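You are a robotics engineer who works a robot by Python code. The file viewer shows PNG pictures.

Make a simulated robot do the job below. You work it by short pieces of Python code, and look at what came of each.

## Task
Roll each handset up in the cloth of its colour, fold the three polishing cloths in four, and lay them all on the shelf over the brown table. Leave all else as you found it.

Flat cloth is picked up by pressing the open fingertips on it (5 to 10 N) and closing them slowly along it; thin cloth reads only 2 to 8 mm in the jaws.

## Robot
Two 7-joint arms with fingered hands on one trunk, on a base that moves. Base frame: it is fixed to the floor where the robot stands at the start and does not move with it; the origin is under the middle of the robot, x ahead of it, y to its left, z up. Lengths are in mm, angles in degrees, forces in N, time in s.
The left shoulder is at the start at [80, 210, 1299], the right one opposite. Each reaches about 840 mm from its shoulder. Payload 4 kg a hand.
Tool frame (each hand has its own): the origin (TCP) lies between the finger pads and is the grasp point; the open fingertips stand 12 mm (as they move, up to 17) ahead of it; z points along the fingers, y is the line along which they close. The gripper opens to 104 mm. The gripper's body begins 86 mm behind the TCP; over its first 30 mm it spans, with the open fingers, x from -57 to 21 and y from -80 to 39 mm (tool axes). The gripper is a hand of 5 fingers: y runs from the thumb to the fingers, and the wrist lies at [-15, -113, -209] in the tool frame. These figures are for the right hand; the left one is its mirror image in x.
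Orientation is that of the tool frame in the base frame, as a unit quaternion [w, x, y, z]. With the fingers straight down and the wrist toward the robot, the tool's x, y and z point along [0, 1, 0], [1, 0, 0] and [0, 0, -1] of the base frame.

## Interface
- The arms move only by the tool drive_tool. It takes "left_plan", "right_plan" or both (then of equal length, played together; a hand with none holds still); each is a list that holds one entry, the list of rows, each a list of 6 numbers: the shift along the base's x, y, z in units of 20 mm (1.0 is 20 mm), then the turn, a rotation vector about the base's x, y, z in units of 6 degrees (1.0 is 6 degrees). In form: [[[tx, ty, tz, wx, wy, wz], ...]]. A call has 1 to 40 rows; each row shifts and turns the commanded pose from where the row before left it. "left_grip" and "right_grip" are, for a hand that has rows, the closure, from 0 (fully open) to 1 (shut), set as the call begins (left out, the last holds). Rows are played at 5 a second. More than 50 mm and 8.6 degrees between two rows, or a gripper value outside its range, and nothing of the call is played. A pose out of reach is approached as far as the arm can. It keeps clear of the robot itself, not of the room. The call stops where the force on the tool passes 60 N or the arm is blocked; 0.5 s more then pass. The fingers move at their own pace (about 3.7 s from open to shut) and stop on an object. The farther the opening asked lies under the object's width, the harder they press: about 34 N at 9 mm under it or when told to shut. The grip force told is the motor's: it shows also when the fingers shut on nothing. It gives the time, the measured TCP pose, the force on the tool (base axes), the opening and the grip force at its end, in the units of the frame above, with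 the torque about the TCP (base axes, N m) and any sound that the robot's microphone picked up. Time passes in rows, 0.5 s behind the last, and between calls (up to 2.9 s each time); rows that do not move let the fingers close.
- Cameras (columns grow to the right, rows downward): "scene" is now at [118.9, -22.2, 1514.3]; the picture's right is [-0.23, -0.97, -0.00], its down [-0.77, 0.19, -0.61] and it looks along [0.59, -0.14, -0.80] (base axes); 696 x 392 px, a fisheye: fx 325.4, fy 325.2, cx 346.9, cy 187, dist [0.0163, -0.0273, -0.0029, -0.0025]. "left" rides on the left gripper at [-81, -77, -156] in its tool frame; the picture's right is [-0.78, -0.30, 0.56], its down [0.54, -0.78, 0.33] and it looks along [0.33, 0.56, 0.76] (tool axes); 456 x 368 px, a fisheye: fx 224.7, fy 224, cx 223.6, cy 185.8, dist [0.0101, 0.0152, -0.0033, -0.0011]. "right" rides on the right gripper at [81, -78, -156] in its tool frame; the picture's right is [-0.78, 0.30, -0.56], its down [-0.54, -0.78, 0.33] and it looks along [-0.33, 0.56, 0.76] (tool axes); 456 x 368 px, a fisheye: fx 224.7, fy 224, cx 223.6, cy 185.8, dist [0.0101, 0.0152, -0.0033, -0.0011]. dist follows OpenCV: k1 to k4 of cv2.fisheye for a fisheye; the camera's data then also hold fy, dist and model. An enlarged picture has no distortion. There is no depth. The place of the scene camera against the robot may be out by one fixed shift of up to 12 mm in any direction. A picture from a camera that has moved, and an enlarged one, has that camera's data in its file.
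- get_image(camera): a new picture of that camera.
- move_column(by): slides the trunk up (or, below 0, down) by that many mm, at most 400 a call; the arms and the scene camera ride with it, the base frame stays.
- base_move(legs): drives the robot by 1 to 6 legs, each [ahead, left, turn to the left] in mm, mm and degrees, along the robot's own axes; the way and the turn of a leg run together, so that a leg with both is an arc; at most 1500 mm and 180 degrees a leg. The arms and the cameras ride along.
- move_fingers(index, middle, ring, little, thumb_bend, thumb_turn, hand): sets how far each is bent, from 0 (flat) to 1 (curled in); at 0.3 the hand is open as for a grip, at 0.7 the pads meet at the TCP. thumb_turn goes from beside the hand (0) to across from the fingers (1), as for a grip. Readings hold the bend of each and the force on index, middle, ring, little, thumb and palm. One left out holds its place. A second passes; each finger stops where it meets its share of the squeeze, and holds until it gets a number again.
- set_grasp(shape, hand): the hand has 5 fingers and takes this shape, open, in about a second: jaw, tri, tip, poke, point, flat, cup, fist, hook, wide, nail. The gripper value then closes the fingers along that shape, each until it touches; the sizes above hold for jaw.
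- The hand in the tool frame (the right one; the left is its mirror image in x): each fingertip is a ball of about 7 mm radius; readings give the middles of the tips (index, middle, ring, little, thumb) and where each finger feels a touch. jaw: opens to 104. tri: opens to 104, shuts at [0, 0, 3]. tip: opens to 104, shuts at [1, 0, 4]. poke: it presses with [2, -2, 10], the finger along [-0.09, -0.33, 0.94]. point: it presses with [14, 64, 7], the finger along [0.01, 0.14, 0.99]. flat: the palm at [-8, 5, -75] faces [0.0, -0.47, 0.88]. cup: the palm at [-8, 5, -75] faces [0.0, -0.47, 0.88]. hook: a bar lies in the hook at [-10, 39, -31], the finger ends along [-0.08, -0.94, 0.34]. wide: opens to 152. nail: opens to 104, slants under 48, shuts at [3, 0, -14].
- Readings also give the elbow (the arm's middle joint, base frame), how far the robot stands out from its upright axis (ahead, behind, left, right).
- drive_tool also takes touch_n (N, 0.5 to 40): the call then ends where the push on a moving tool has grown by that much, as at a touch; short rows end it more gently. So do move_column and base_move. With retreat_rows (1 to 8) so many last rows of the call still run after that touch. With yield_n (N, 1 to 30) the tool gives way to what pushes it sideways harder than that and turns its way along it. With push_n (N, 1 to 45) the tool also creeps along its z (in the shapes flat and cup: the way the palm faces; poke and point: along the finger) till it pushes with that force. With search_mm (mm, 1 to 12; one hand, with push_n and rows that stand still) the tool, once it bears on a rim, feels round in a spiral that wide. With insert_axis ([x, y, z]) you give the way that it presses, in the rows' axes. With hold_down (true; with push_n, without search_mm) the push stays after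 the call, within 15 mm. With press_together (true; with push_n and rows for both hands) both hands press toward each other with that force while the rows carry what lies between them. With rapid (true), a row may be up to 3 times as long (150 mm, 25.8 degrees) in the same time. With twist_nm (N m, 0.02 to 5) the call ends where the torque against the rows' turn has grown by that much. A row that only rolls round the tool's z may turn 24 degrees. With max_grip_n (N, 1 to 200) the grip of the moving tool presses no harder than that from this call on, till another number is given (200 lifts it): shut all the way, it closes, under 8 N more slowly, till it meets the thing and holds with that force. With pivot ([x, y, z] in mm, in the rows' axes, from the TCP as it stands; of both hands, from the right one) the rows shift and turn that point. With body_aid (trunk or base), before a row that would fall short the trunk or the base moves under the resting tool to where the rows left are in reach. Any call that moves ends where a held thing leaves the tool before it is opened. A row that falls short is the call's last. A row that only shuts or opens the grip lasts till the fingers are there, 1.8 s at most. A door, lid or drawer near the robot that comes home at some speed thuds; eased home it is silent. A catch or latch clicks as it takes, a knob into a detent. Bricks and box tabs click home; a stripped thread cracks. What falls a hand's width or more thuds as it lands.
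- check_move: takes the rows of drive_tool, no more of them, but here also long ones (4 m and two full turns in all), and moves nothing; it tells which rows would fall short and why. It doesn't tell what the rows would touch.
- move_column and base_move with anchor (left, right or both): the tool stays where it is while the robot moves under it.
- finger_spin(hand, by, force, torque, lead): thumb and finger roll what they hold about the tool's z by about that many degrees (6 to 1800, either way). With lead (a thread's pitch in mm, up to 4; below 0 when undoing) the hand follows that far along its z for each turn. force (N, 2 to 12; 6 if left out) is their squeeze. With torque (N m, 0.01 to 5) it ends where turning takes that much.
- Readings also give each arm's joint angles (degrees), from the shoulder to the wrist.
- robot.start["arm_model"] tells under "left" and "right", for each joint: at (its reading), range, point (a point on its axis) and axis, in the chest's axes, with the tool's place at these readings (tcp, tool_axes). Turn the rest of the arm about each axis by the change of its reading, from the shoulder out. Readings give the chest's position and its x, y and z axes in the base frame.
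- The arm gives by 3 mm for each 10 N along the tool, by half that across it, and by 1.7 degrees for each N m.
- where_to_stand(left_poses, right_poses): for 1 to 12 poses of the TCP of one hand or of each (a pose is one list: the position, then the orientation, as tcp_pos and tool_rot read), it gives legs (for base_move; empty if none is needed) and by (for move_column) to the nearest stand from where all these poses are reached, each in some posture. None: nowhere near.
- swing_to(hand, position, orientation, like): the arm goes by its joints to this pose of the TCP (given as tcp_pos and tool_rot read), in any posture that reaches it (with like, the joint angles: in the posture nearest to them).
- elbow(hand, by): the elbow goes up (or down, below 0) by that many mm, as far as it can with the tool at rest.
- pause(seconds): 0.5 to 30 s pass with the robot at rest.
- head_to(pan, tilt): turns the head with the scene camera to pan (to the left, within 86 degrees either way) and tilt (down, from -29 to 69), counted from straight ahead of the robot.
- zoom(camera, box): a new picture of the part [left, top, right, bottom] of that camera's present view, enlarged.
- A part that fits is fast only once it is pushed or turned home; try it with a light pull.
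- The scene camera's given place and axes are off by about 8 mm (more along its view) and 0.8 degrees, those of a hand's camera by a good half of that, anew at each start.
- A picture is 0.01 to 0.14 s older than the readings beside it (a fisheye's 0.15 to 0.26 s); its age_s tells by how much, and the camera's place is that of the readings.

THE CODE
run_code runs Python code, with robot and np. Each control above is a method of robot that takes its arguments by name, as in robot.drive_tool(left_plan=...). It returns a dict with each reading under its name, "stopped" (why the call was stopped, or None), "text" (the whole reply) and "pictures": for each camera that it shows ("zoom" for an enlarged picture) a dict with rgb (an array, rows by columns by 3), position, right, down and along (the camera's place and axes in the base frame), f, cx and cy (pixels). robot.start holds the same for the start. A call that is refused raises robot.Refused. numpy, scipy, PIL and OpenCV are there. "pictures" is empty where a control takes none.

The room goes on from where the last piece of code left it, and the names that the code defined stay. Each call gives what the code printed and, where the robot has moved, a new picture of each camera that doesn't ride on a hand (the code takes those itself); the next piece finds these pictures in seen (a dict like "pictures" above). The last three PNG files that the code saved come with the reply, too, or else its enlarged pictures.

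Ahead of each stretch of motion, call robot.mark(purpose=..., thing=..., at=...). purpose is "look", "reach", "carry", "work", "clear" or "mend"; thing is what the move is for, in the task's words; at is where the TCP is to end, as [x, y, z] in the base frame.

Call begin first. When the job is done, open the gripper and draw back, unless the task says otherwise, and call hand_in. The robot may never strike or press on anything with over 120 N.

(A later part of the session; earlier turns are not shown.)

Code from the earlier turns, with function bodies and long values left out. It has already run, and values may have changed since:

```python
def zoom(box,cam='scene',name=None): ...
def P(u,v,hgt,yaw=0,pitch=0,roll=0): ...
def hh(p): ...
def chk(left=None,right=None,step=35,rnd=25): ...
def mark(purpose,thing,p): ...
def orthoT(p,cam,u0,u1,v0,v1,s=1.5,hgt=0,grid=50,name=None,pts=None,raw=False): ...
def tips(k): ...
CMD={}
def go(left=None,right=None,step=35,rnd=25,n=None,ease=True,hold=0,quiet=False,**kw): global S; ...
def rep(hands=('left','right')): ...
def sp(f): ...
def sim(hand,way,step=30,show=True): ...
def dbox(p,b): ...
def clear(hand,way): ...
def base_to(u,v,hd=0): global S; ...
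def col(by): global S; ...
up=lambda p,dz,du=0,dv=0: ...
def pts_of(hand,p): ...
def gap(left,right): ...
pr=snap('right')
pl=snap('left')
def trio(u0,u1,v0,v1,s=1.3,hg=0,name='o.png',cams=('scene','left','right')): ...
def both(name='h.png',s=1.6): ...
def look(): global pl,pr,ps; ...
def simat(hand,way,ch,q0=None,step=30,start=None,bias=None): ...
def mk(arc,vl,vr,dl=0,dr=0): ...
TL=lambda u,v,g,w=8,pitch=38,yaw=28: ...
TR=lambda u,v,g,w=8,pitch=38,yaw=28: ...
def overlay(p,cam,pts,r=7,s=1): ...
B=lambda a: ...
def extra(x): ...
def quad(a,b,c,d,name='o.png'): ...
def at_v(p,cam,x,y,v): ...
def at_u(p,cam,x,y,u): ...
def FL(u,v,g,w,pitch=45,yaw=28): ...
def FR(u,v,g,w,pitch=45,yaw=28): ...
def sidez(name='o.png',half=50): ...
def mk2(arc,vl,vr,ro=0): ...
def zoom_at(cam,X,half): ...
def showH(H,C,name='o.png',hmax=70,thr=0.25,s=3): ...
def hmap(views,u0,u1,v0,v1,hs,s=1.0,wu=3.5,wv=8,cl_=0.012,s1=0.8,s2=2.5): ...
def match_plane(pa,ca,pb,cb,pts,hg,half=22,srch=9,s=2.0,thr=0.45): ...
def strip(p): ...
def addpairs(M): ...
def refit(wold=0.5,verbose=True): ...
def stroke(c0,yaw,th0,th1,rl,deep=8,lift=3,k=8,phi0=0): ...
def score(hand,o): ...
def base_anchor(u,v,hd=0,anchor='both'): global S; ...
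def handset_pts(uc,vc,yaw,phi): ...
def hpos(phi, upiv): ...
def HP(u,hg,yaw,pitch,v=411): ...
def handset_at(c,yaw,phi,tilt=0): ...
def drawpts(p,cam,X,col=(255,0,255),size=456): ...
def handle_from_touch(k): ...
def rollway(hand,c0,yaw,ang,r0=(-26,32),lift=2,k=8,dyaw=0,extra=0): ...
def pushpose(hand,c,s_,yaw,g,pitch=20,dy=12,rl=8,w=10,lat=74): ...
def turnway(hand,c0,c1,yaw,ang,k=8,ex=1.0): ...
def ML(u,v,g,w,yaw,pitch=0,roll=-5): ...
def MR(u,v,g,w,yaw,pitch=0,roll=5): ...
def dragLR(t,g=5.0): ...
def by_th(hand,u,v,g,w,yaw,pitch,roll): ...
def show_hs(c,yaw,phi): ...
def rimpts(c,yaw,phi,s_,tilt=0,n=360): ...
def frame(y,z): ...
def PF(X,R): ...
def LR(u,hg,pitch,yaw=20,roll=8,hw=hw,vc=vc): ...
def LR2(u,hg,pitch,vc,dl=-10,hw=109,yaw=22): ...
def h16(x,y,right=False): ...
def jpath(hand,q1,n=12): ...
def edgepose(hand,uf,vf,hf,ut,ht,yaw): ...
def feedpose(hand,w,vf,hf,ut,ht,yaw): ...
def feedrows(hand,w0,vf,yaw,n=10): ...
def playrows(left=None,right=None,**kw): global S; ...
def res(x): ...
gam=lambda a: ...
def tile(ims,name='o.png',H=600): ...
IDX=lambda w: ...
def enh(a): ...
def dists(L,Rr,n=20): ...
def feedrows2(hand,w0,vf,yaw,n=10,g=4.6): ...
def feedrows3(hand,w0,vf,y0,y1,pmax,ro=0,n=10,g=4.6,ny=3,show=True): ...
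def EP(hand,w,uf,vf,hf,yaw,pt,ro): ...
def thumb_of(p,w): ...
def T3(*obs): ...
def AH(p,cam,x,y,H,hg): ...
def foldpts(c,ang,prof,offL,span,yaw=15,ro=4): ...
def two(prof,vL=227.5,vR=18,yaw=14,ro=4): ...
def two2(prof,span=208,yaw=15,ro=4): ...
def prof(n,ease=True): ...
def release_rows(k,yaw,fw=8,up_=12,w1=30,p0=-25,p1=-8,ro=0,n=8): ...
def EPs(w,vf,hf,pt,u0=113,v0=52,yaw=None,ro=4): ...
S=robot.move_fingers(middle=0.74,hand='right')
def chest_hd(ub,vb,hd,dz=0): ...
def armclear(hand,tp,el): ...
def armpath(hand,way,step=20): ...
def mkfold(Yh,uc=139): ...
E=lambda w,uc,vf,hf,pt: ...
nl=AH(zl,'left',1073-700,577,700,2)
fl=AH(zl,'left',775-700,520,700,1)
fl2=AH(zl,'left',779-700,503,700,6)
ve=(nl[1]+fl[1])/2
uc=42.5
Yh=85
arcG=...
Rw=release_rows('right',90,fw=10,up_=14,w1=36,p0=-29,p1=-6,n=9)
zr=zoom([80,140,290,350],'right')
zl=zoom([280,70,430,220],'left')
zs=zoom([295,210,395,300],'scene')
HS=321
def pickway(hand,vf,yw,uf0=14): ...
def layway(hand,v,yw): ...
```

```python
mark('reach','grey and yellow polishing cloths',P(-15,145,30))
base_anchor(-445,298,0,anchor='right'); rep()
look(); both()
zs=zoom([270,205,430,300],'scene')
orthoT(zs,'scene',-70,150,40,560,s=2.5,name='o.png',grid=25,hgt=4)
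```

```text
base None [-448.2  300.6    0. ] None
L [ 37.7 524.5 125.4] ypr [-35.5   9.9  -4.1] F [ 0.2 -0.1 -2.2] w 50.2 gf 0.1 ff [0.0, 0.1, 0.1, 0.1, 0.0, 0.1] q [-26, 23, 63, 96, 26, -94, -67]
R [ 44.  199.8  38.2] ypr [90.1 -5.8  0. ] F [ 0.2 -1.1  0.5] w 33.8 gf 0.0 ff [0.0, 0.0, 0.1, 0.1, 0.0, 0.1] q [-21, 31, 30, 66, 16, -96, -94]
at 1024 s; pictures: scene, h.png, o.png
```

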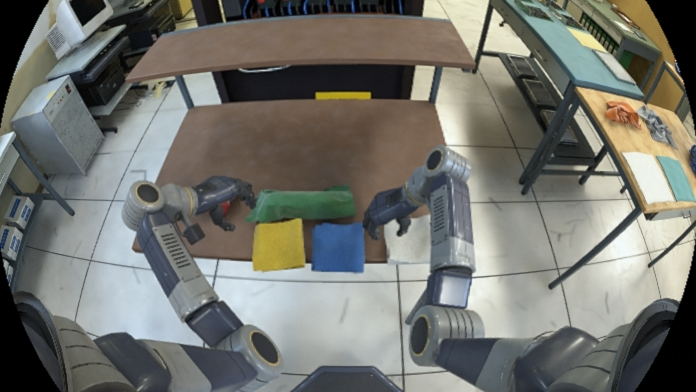

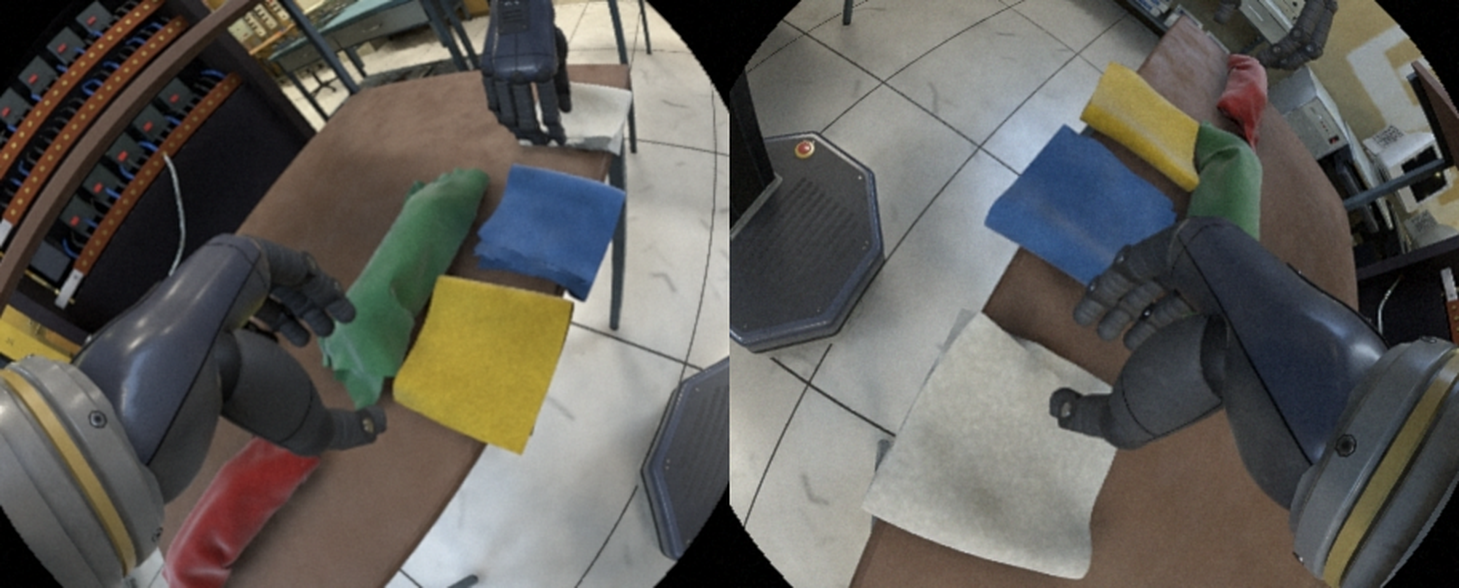

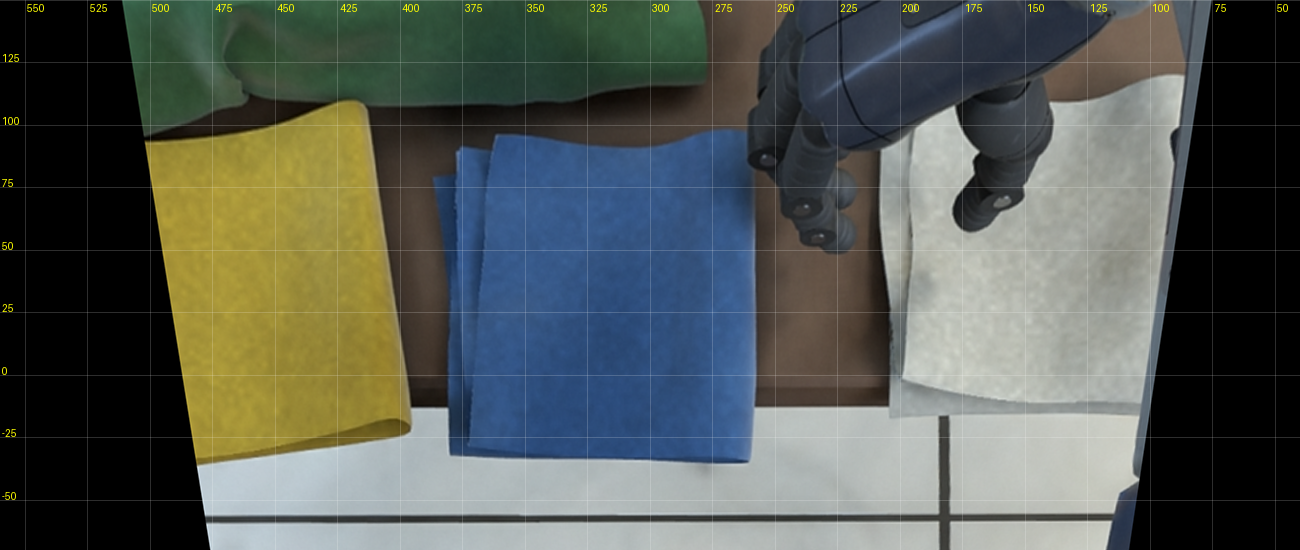

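```python
Rw=[P(40,185,75,72,0,2),P(0,140,65,35,12,4),EP('right',38,19,134,28,10,22,4)]
Lw=[P(10,500,100,-22,16,-4),EP('left',38,0,470,55,8,24,4),EP('left',38,4,468,30,5,30,4)]
sim('right',Rw); sim('left',Lw); gap(Lw,Rw)
p,R=Lw[-1]; print(hh(p+R.apply([0,-26.8,2.5])))
go(left=Lw,right=Rw,step=28,left_grip=1-38/104,right_grip=1-38/104)
look(); both()
```

```text
end [-26. -20.  19.  97.  25. -20. -16.   0.] min [-37. -20.  19.  65.  16. -96. -95.   0.] max [-21.  31.  47.  99.  43. -20. -16.   0.] elbow [-478.6   41.3  217.6]
end [-17. -25.   8.  95.   8.  -3.  -1.   0.] min [-57. -26.   8.  95.   8. -94. -67.   0.] max [-17.  23.  71. 106.  44.  -3.  -1.   0.] elbow [-506.   549.3  228.9]
hand gap min 171 at 30 end 171
[-43.9 461.3   5.4]
L [-22.5 459.4  20.9] ypr [-4.9 30.1 -4.1] F [ 0.5 -0.5 -0.8] w 38.4 gf 0.1 ff [0.0, 0.0, 0.0, 0.1, 0.0, 0.0] q [-17, -25, 8, 95, 12, -3, -4]
R [ -7.9 141.1  22.6] ypr [ 9.9 22.   3.9] F [ 0.9 -1.1  1.5] w 35.7 gf 0.1 ff [0.0, 0.0, 0.0, 0.1, 0.1, 0.0] q [-23, -20, 16, 97, 24, -20, -17]
at 1028 s; pictures: scene, h.png
```

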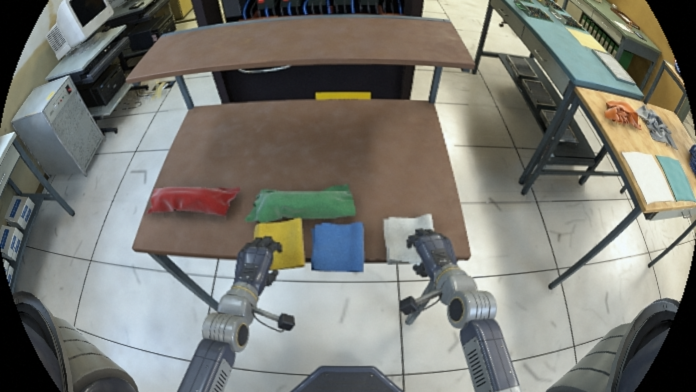

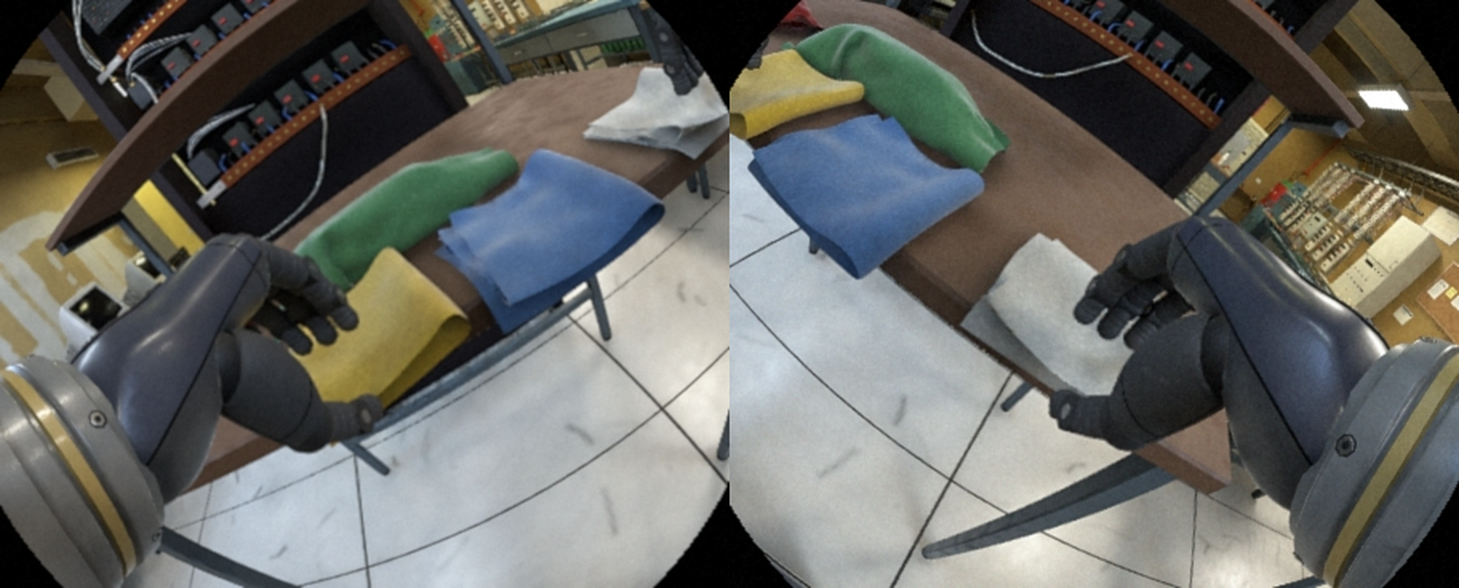

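```python
zl=zoom([170,140,320,290],'left'); zr=zoom([130,130,280,280],'right'); zl2=zoom([355,30,455,130],'left'); tile([zl,zr,zl2],'b.png',600)
print('Y right corner',T3((pl,'left',470,330,589),(pr,'right',745-730,138,589)))
```

```text
Y right corner (array([-24. , 397.6,  -0.3]), array([0.9, 0.9]))
at 1028 s; pictures: b.png
```

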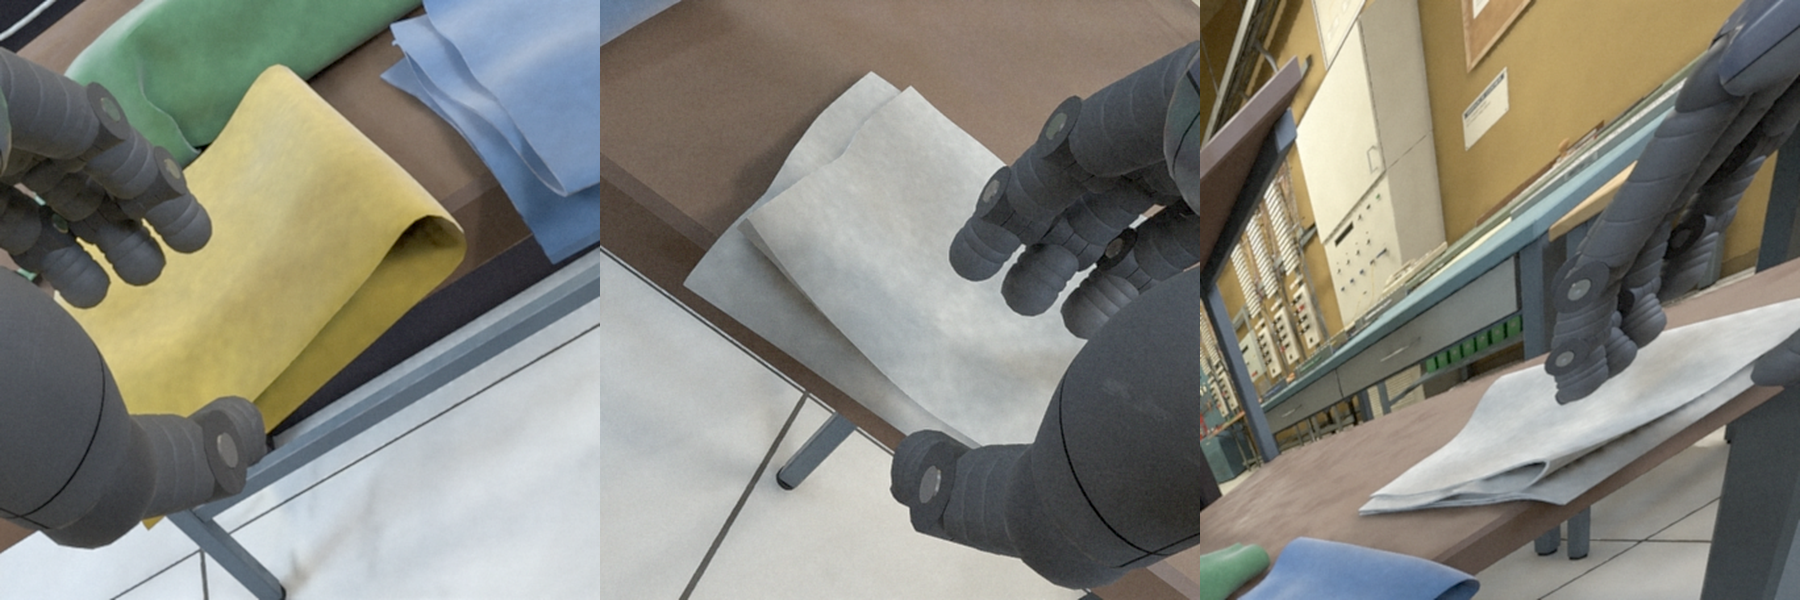

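```python
Lw=[EP('left',44,2,468,29,5,32,4),EP('left',46,3,468,22,5,36,4),EP('left',46,4,468,15,5,42,4),EP('left',46,4,468,11,5,45,4)]
Rw=[EP('right',36,18,134,22,10,26,4),EP('right',36,18,134,16,10,32,4),EP('right',36,18,134,12.5,10,37,4),EP('right',36,18,134,11,10,40,4)]
sL=[(40.4,4,11,45),(34.8,4,11,45),(29.2,4,11,45),(23.6,3,11,45),(18,1,11,44),(12.4,-2,11,43),(6.8,-5,11.5,42),(4,-7,12.5,41)]+[(4,-7,14,40)]*4
sR=[(30.4,14,11,41),(24.8,10,11,42),(19.2,6,11,42),(13.6,2,11,42),(8,-3,11.5,42),(4,-6,12.5,41),(4,-7,13.5,40)]+[(4,-7,14,40)]*5
L2=[EP('left',w,uf,468,hf,5,pt,4) for w,uf,hf,pt in sL]; R2=[EP('right',w,uf,134,hf,10,pt,4) for w,uf,hf,pt in sR]
sim('left',Lw+L2); sim('right',Rw+R2)
mark('reach','grey and yellow polishing cloths',R2[-1])
playrows(left=Lw,right=Rw,left_grip=1-46/104)
look(); zl=zoom([170,140,320,290],'left'); zr=zoom([130,130,280,280],'right'); zl2=zoom([345,20,455,130],'left'); zr2=zoom([0,20,110,130],'right'); tile([zl,zr,zl2,zr2],'b.png',470)
print(tips('left').round(1)[[0,1,4]],tips('right').round(1)[[0,1,4]])
```

```text
end [-22. -25.  10.  85.  13.  17.  -4.   0.] min [-23. -26.   8.  79.  12.  -3.  -5.   0.] max [-17. -23.  10.  95.  13.  25.  -3.   0.] elbow [-501.5  558.5  227.3]
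end [-53. -29.  25.  84.  44.  21. -22.   0.] min [-58. -29.  18.  80.  26. -20. -25.   0.] max [-24. -20.  28.  97.  44.  24. -18.   0.] elbow [-471.3  -36.4  239.6]
L [-21.9 458.9  -7.2] ypr [-5.1 45.  -3.8] F [ 0.3 -0.6 -0.7] w 44.8 gf 0.2 ff [0.0, 0.0, 0.0, 0.0, 0.0, 0.0] q [-23, -23, 10, 76, 11, 29, -2]
R [ -5.8 141.9  -1.6] ypr [ 9.9 40.1  3.7] F [ 2.2 -2.6  0.7] w 35.7 gf 0.0 ff [0.0, 0.1, 0.1, 0.0, 0.0, 0.0] q [-53, -26, 27, 80, 36, 21, -17]
[[  1.3 450.2  11.8]
 [  3.3 467.3  10.7]
 [-42.  460.6 -31.4]] [[ 14.8 152.5  12.7]
 [ 18.9 135.2  11.6]
 [-24.5 138.7 -22.2]]
at 1030 s; pictures: scene, b.png
```

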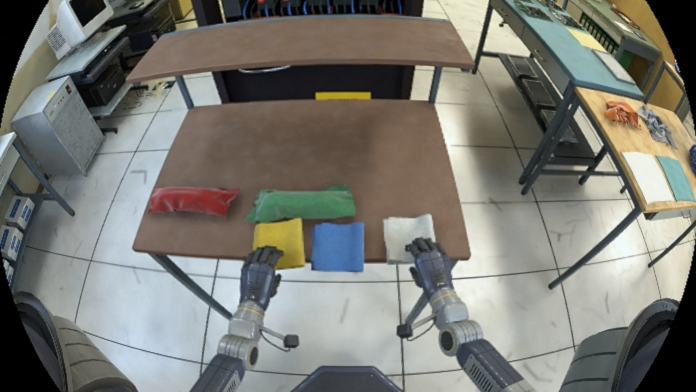

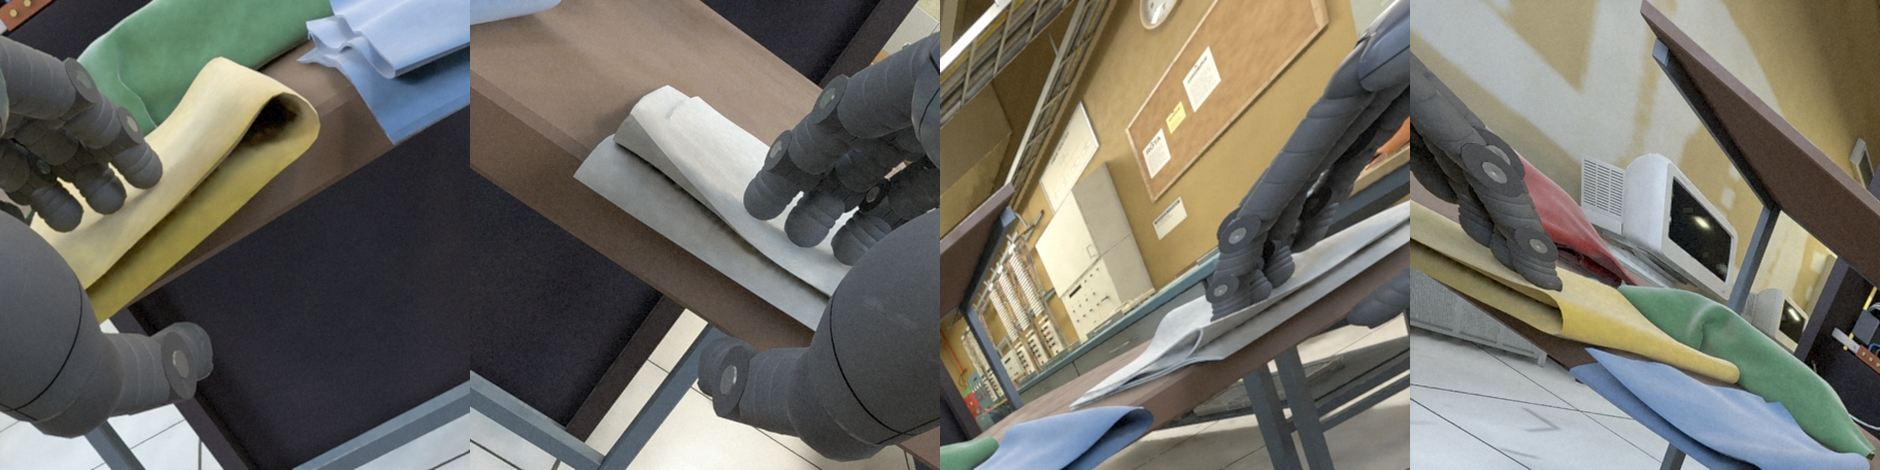

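```python
L2=[EP('left',w,uf,468,hf-(1.4 if i<6 else 0),5,pt,4) for i,(w,uf,hf,pt) in enumerate(sL)]; R2=[EP('right',w,uf,134,hf-(1.2 if i<5 else 0),10,pt,4) for i,(w,uf,hf,pt) in enumerate(sR)]
playrows(left=L2,right=R2,left_grip=1,right_grip=1,max_grip_n=12)
print(S['left_fingertips'],S['right_fingertips'])
look(); zl=zoom([160,150,310,300],'left'); zr=zoom([140,150,290,300],'right'); zl2=zoom([345,20,455,130],'left'); zr2=zoom([0,20,110,130],'right'); tile([zl,zr,zl2,zr2],'b.png',470)
```

```text
L [-18.3 458.1  12.8] ypr [-5.3 40.3 -3.6] F [-0.1  0.7  0.8] w 0.0 gf 11.9 ff [0.0, 0.0, 0.0, 0.1, 0.0, 0.0] q [-21, -25, 9, 85, 12, 17, -3]
R [-18.5 143.8  14.1] ypr [10.3 40.3  3.7] F [1.2 1.5 3. ] w 0.0 gf 11.4 ff [0.0, 0.1, 0.1, 0.0, 0.0, 0.1] q [-49, -29, 23, 85, 38, 20, -19]
[[-7.2, 4.0, 3.6], [12.1, 4.2, 4.7], [27.1, 0.4, 0.1], [43.0, 2.0, -12.1], [-0.8, -11.6, 3.7]] [[7.7, 4.6, 5.7], [-10.8, 6.1, 7.2], [-28.1, 0.7, 1.3], [-42.7, 2.5, -12.4], [1.2, -10.2, 4.7]]
at 1032 s; pictures: scene, b.png
```

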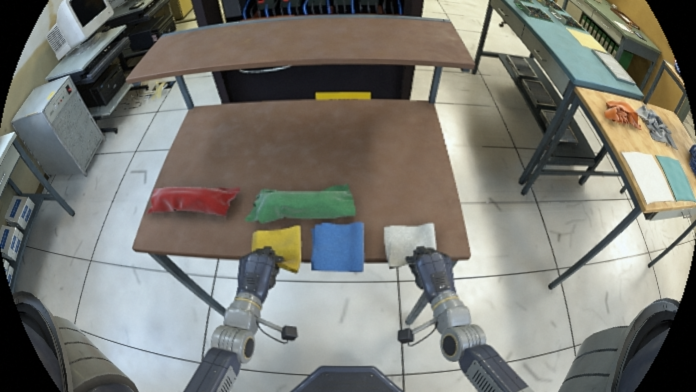

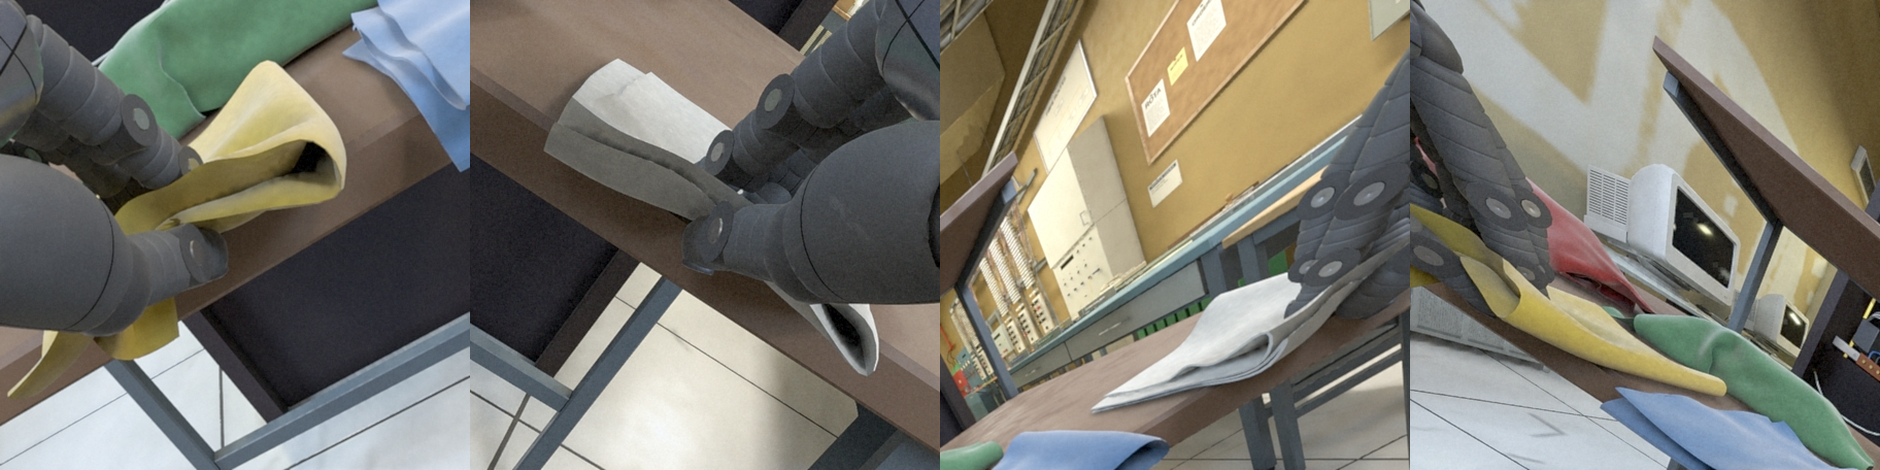

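```python
Lw=[P(-14,458,60,-5,42,-4),P(25,452,140,-6,46,-4),P(70,440,200,-8,48,-4)]
Rw=[P(-14,143,60,10,42,4),P(25,138,140,10,46,4),P(70,128,200,10,48,4)]
sim('left',Lw); sim('right',Rw)
mark('carry','grey and yellow polishing cloths',P(378,85,337))
go(left=Lw,right=Rw,step=22)
look(); both()
```

```text
end [-35. -14.  27. 108.  15. -11.  -6.   0.] min [-35. -27.   9.  85.  12. -11.  -6.   0.] max [-20. -14.  27. 108.  15.  16.  -3.   0.] elbow [-446.   552.6  205. ]
end [-54. -19.  48. 107.  40. -10. -23.   0.] min [-54. -30.  23.  84.  38. -10. -23.   0.] max [-44. -19.  48. 107.  40.  20. -18.   0.] elbow [-445.2    8.8  213.1]
L [ 70.3 440.3 199.3] ypr [-7.8 47.8 -4.1] F [-0.8 -0.2 -0.9] w 0.0 gf 12.0 ff [0.0, 0.1, 0.0, 0.0, 0.1, 0.0] q [-34, -14, 26, 109, 15, -11, -6]
R [ 70.8 128.8 199.8] ypr [ 9.8 47.9  4. ] F [-1.3 -0.3 -1.2] w 0.0 gf 11.9 ff [0.1, 0.1, 0.1, 0.1, 0.1, 0.1] q [-51, -19, 45, 108, 37, -10, -22]
at 1036 s; pictures: scene, h.png
```

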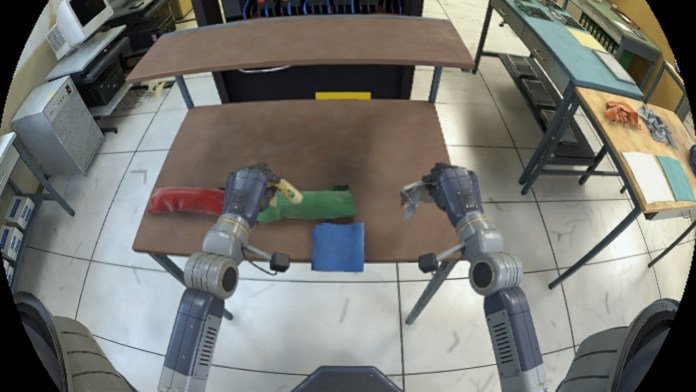

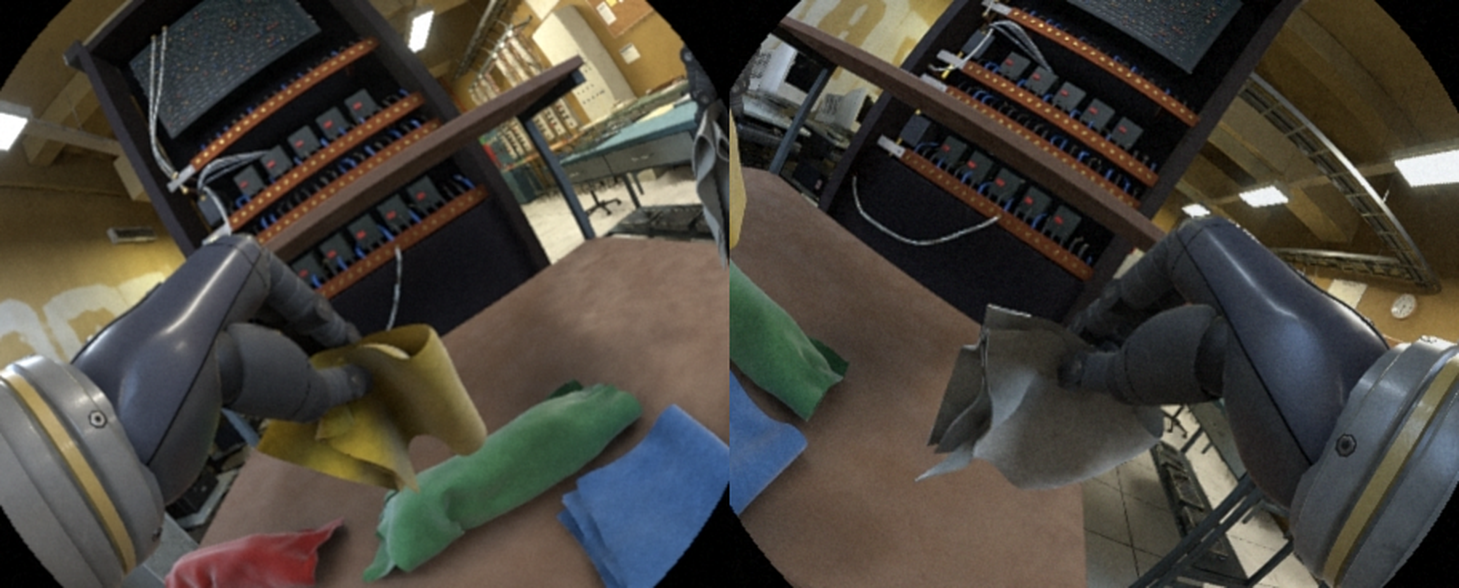

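```python
zl=zoom([150,180,320,330],'left'); zr=zoom([105,170,285,330],'right'); zl2=zoom([376,40,456,180],'left'); tile([zl,zr,zl2],'b.png',620)
zs=zoom([220,150,330,240],'scene'); zs2=zoom([385,150,495,240],'scene'); tile([zs,zs2],'a.png',700)
```

```text
at 1036 s; pictures: b.png, a.png
```

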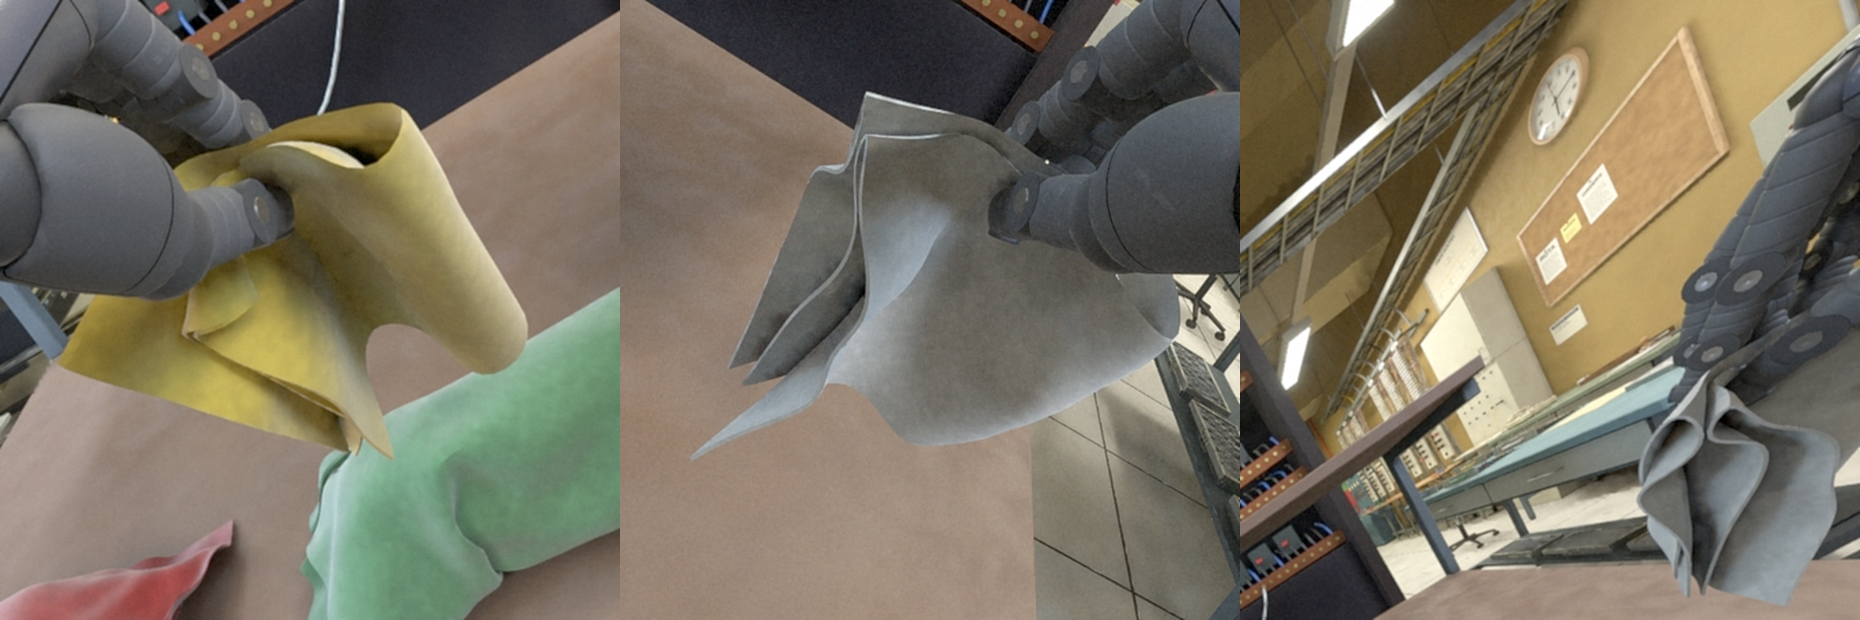

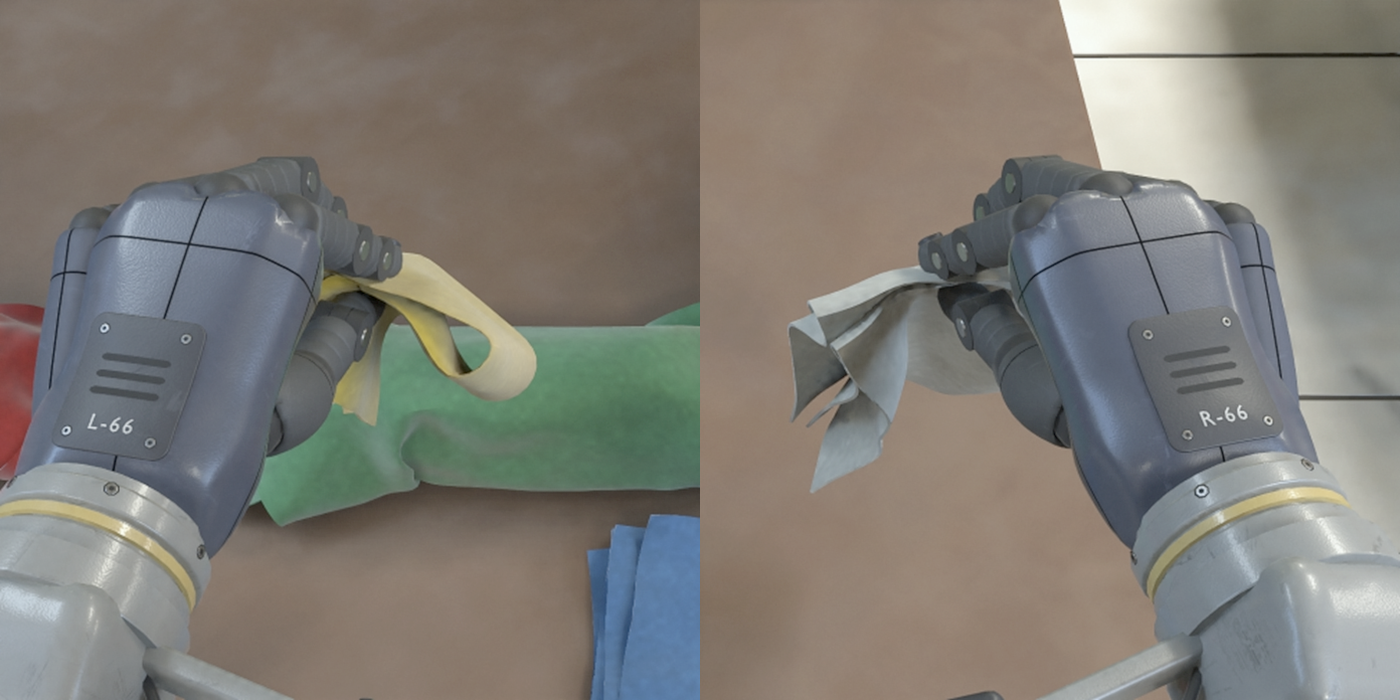

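```python
Lw=[P(125,442,350,-5,38,-4),P(150,443,468,-2,24,-3)]; Rw=[P(125,145,350,6,38,4),P(150,153,468,2,24,3)]
oL=sim('left',Lw); oR=sim('right',Rw); r=chk(left=Lw,right=Rw)
def lay(v,sg,yw=0): return [P(u,v,HS+h_,sg*yw,p,sg*3) for u,h_,p in [(358,118,18),(378,92,10),(410,60,0),(435,36,-8),(445,23,-12)]]
for ub in (-280,-260):
    ch=chest_hd(ub,232,0)
    for k,v,sg,o in (('left',375,-1,oL),('right',85,1,oR)):
        o2=simat(k,lay(v,sg),ch,start=P(150+ub+448,v,468,sg*2,24,sg*3),q0=o[-1][:7]); print(ub,k,o2[-1].round(),o2[:,7].max().round())
print(S['stands out'])
```

```text
end [-23.  62.  22. 101. -16. -97. -12.   0.] min [-35. -14.  22. 101. -16. -97. -13.   0.] max [-23.  62.  31. 117.  15. -11.  -6.   0.] elbow [-133.4  400.4  337.2]
end [-31.  66.  32. 101. -23. -94. -20.   0.] min [-53. -19.  32. 101. -23. -94. -23.   0.] max [-31.  66.  50. 117.  39. -10. -20.   0.] elbow [-142.9  234.9  354.8]
every row is in reach
left fingertips at the last pose, as now bent (base frame): [[933.0, -70.0, 1287.0], [951.0, -72.0, 1285.0], [966.0, -69.0, 1287.0], [983.0, -68.0, 1298.0], [940.0, -58.0, 1281.0]]
right fingertips at the last pose, as now bent (base frame): [[659.0, -57.0, 1287.0], [640.0, -59.0, 1285.0], [623.0, -52.0, 1287.0], [607.0, -47.0, 1299.0], [652.0, -43.0, 1281.0]]
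-280 left [ -8.  88.  24.  21. -22. -82.   1.   0.  96. 390. 465.] 0.0
-280 right [-10.  89.  34.  21. -32. -81.  -1.   0.  95.  82. 471.] 0.0
-260 left [-11.  83.  24.  33. -22. -88.  -1.   0. 110. 377. 436.] 0.0
-260 right [-13.  84.  34.  34. -32. -87.  -4.   0. 107. 100. 445.] 0.0
[540.0, 270.0, 310.0, 340.0]
at 1036 s; pictures: scene
```

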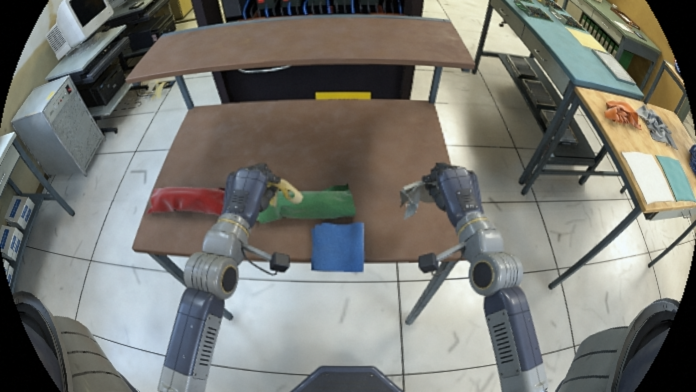

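```python
go(left=Lw,right=Rw,step=28)
base_to(-262,232,0); rep()
look(); both()
```

```text
L [150.8 443.2 467.4] ypr [-1.9 24.2 -3.2] F [ 0.4  0.  -1.1] w 0.0 gf 12.2 ff [0.0, 0.0, 0.0, 0.0, 0.0, 0.1] q [-23, 62, 22, 102, -16, -97, -12]
R [151.1 154.2 467.9] ypr [ 2.2 24.2  2.8] F [ 0.3  1.4 -0.1] w 0.0 gf 11.9 ff [0.2, 0.0, 0.0, 0.0, 0.0, 0.0] q [-30, 65, 29, 102, -22, -95, -18]
base None [-261.7  232.4   -0.1] None
L [337.5 375.2 467. ] ypr [-1.9 23.8 -3.2] F [-0.5 -0.6 -1.8] w 0.0 gf 11.9 ff [0.0, 0.0, 0.1, 0.1, 0.0, 0.1] q [-23, 62, 22, 102, -16, -98, -12]
R [338.4  85.4 467.6] ypr [ 2.  24.   2.9] F [ 0.5 -0.8  1.3] w 0.0 gf 12.1 ff [0.0, 0.0, 0.1, 0.0, 0.1, 0.0] q [-30, 65, 29, 102, -22, -95, -18]
at 1042 s; pictures: scene, h.png
```

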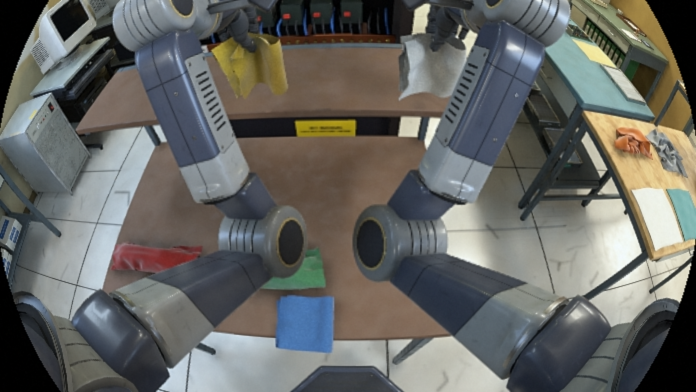

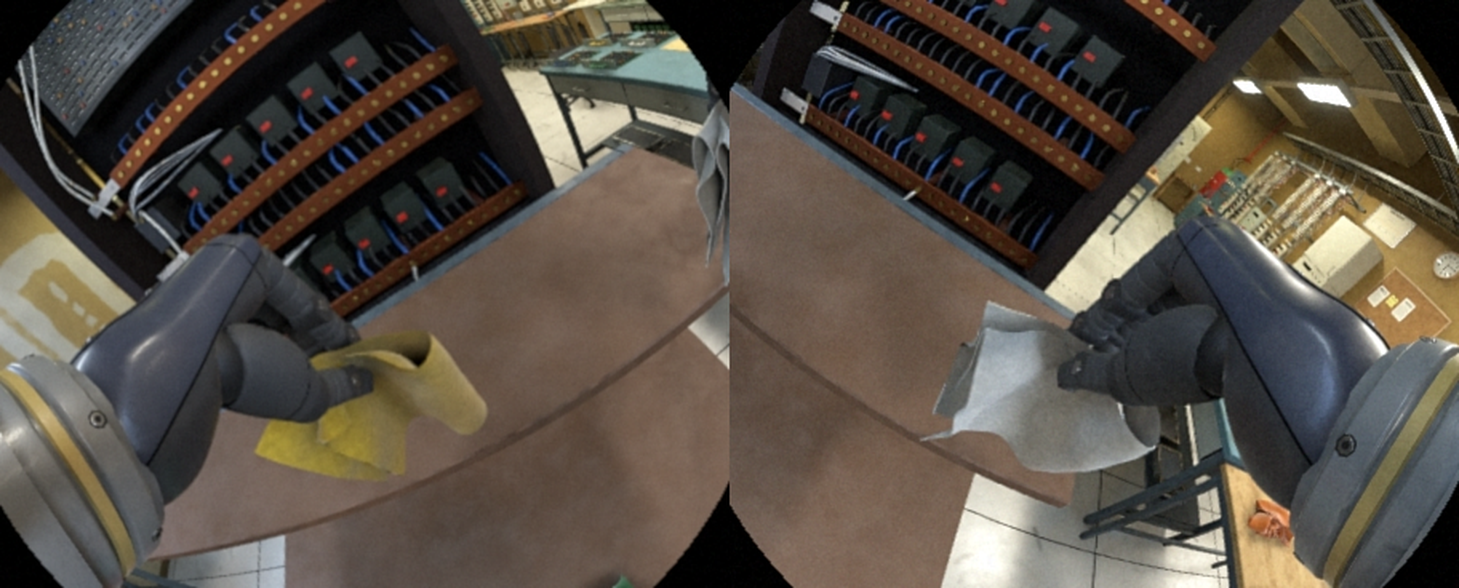

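```python
print('shelf corner',AH(pr,'right',1073-730,497,589,HS).round(1))
def lay(v,sg,yw=0): return [P(u,v,HS+h_,sg*yw,p,sg*3) for u,h_,p in [(362,116,18),(386,90,10),(420,60,0),(445,37,-8),(456,23,-12)]]
Lw=lay(375,-1); Rw=lay(88,1)
sim('left',Lw); sim('right',Rw); gap(Lw,Rw)
mark('carry','grey and yellow polishing cloths',Rw[-1])
go(left=Lw,right=Rw,step=14,rnd=20)
look(); both()
```

```text
shelf corner [339.9  -7.8 321. ]
end [-10.  85.  24.  28. -22. -86.  -0.   0.] min [-23.  62.  21.  28. -22. -97. -12.   0.] max [-10.  85.  24. 101. -16. -86.  -0.   0.] elbow [114.3 383.3 448.4]
end [-12.  86.  32.  28. -30. -85.  -2.   0.] min [-29.  65.  30.  28. -30. -95. -18.   0.] max [-12.  86.  32. 101. -22. -85.  -2.   0.] elbow [112.6  91.2 454.7]
hand gap min 94 at 12 end 94
L [454.8 375.  345.9] ypr [  0.  -11.9  -2.9] F [ 0.6 -1.1 -1.7] w 0.0 gf 12.1 ff [0.0, 0.0, 0.0, 0.0, 0.0, 0.1] q [-10, 84, 22, 30, -21, -87, 0]
R [455.3  88.2 344.7] ypr [  0.2 -11.7   2.9] F [-0.4  0.8  1.5] w 0.0 gf 11.7 ff [0.0, 0.0, 0.0, 0.0, 0.1, 0.1] q [-12, 85, 30, 30, -29, -86, -2]
at 1046 s; pictures: scene, h.png
```

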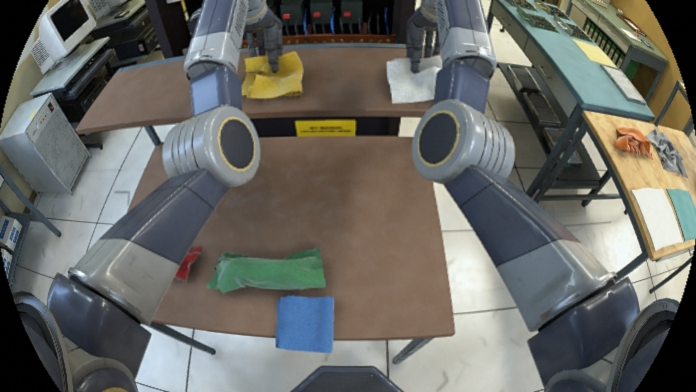

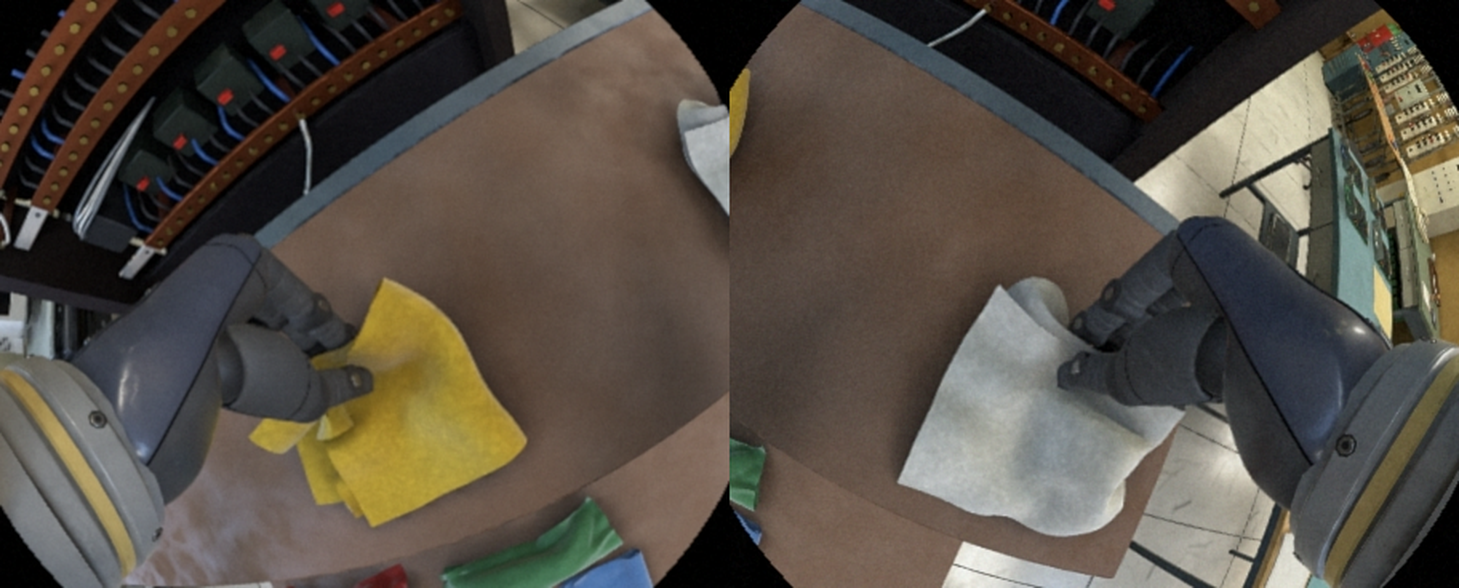

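```python
Lw=release_rows('left',0,ro=-3,fw=14,up_=14,w1=42,p0=-12,p1=4,n=10); Rw=release_rows('right',0,ro=3,fw=12,up_=14,w1=42,p0=-12,p1=4,n=10)
sim('left',Lw); sim('right',Rw)
mark('clear','grey and yellow polishing cloths',Rw[-1])
playrows(left=Lw,right=Rw,left_grip=1-42/104,right_grip=1-42/104)
look(); both()
zs=zoom([225,35,325,115],'scene'); zs2=zoom([370,35,470,115],'scene'); tile([zs,zs2],'a.png',700)
```

```text
end [-12.  77.  22.  43. -19. -77.  -3.   0.] min [-13.  77.  22.  28. -21. -86.  -3.   0.] max [ -9.  85.  22.  44. -19. -77.   0.   0.] elbow [102.8 371.4 408.2]
end [-16.  78.  31.  44. -26. -76.  -6.   0.] min [-16.  78.  31.  28. -29. -85.  -6.   0.] max [-11.  86.  31.  45. -26. -76.  -2.   0.] elbow [ 99.1 109.6 413.3]
L [485.8 375.5 363.7] ypr [-0.  4. -3.] F [ 0.1  0.  -0.6] w 41.4 gf 0.0 ff [0.0, 0.0, 0.0, 0.1, 0.1, 0.0] q [-12, 77, 22, 45, -19, -78, -3]
R [482.8  89.3 360.6] ypr [0.3 3.8 2.8] F [ 2.2  0.5 -1.5] w 41.4 gf 0.1 ff [0.0, 0.1, 0.0, 0.0, 0.0, 0.0] q [-16, 78, 30, 46, -26, -77, -6]
at 1049 s; pictures: scene, h.png, a.png
```

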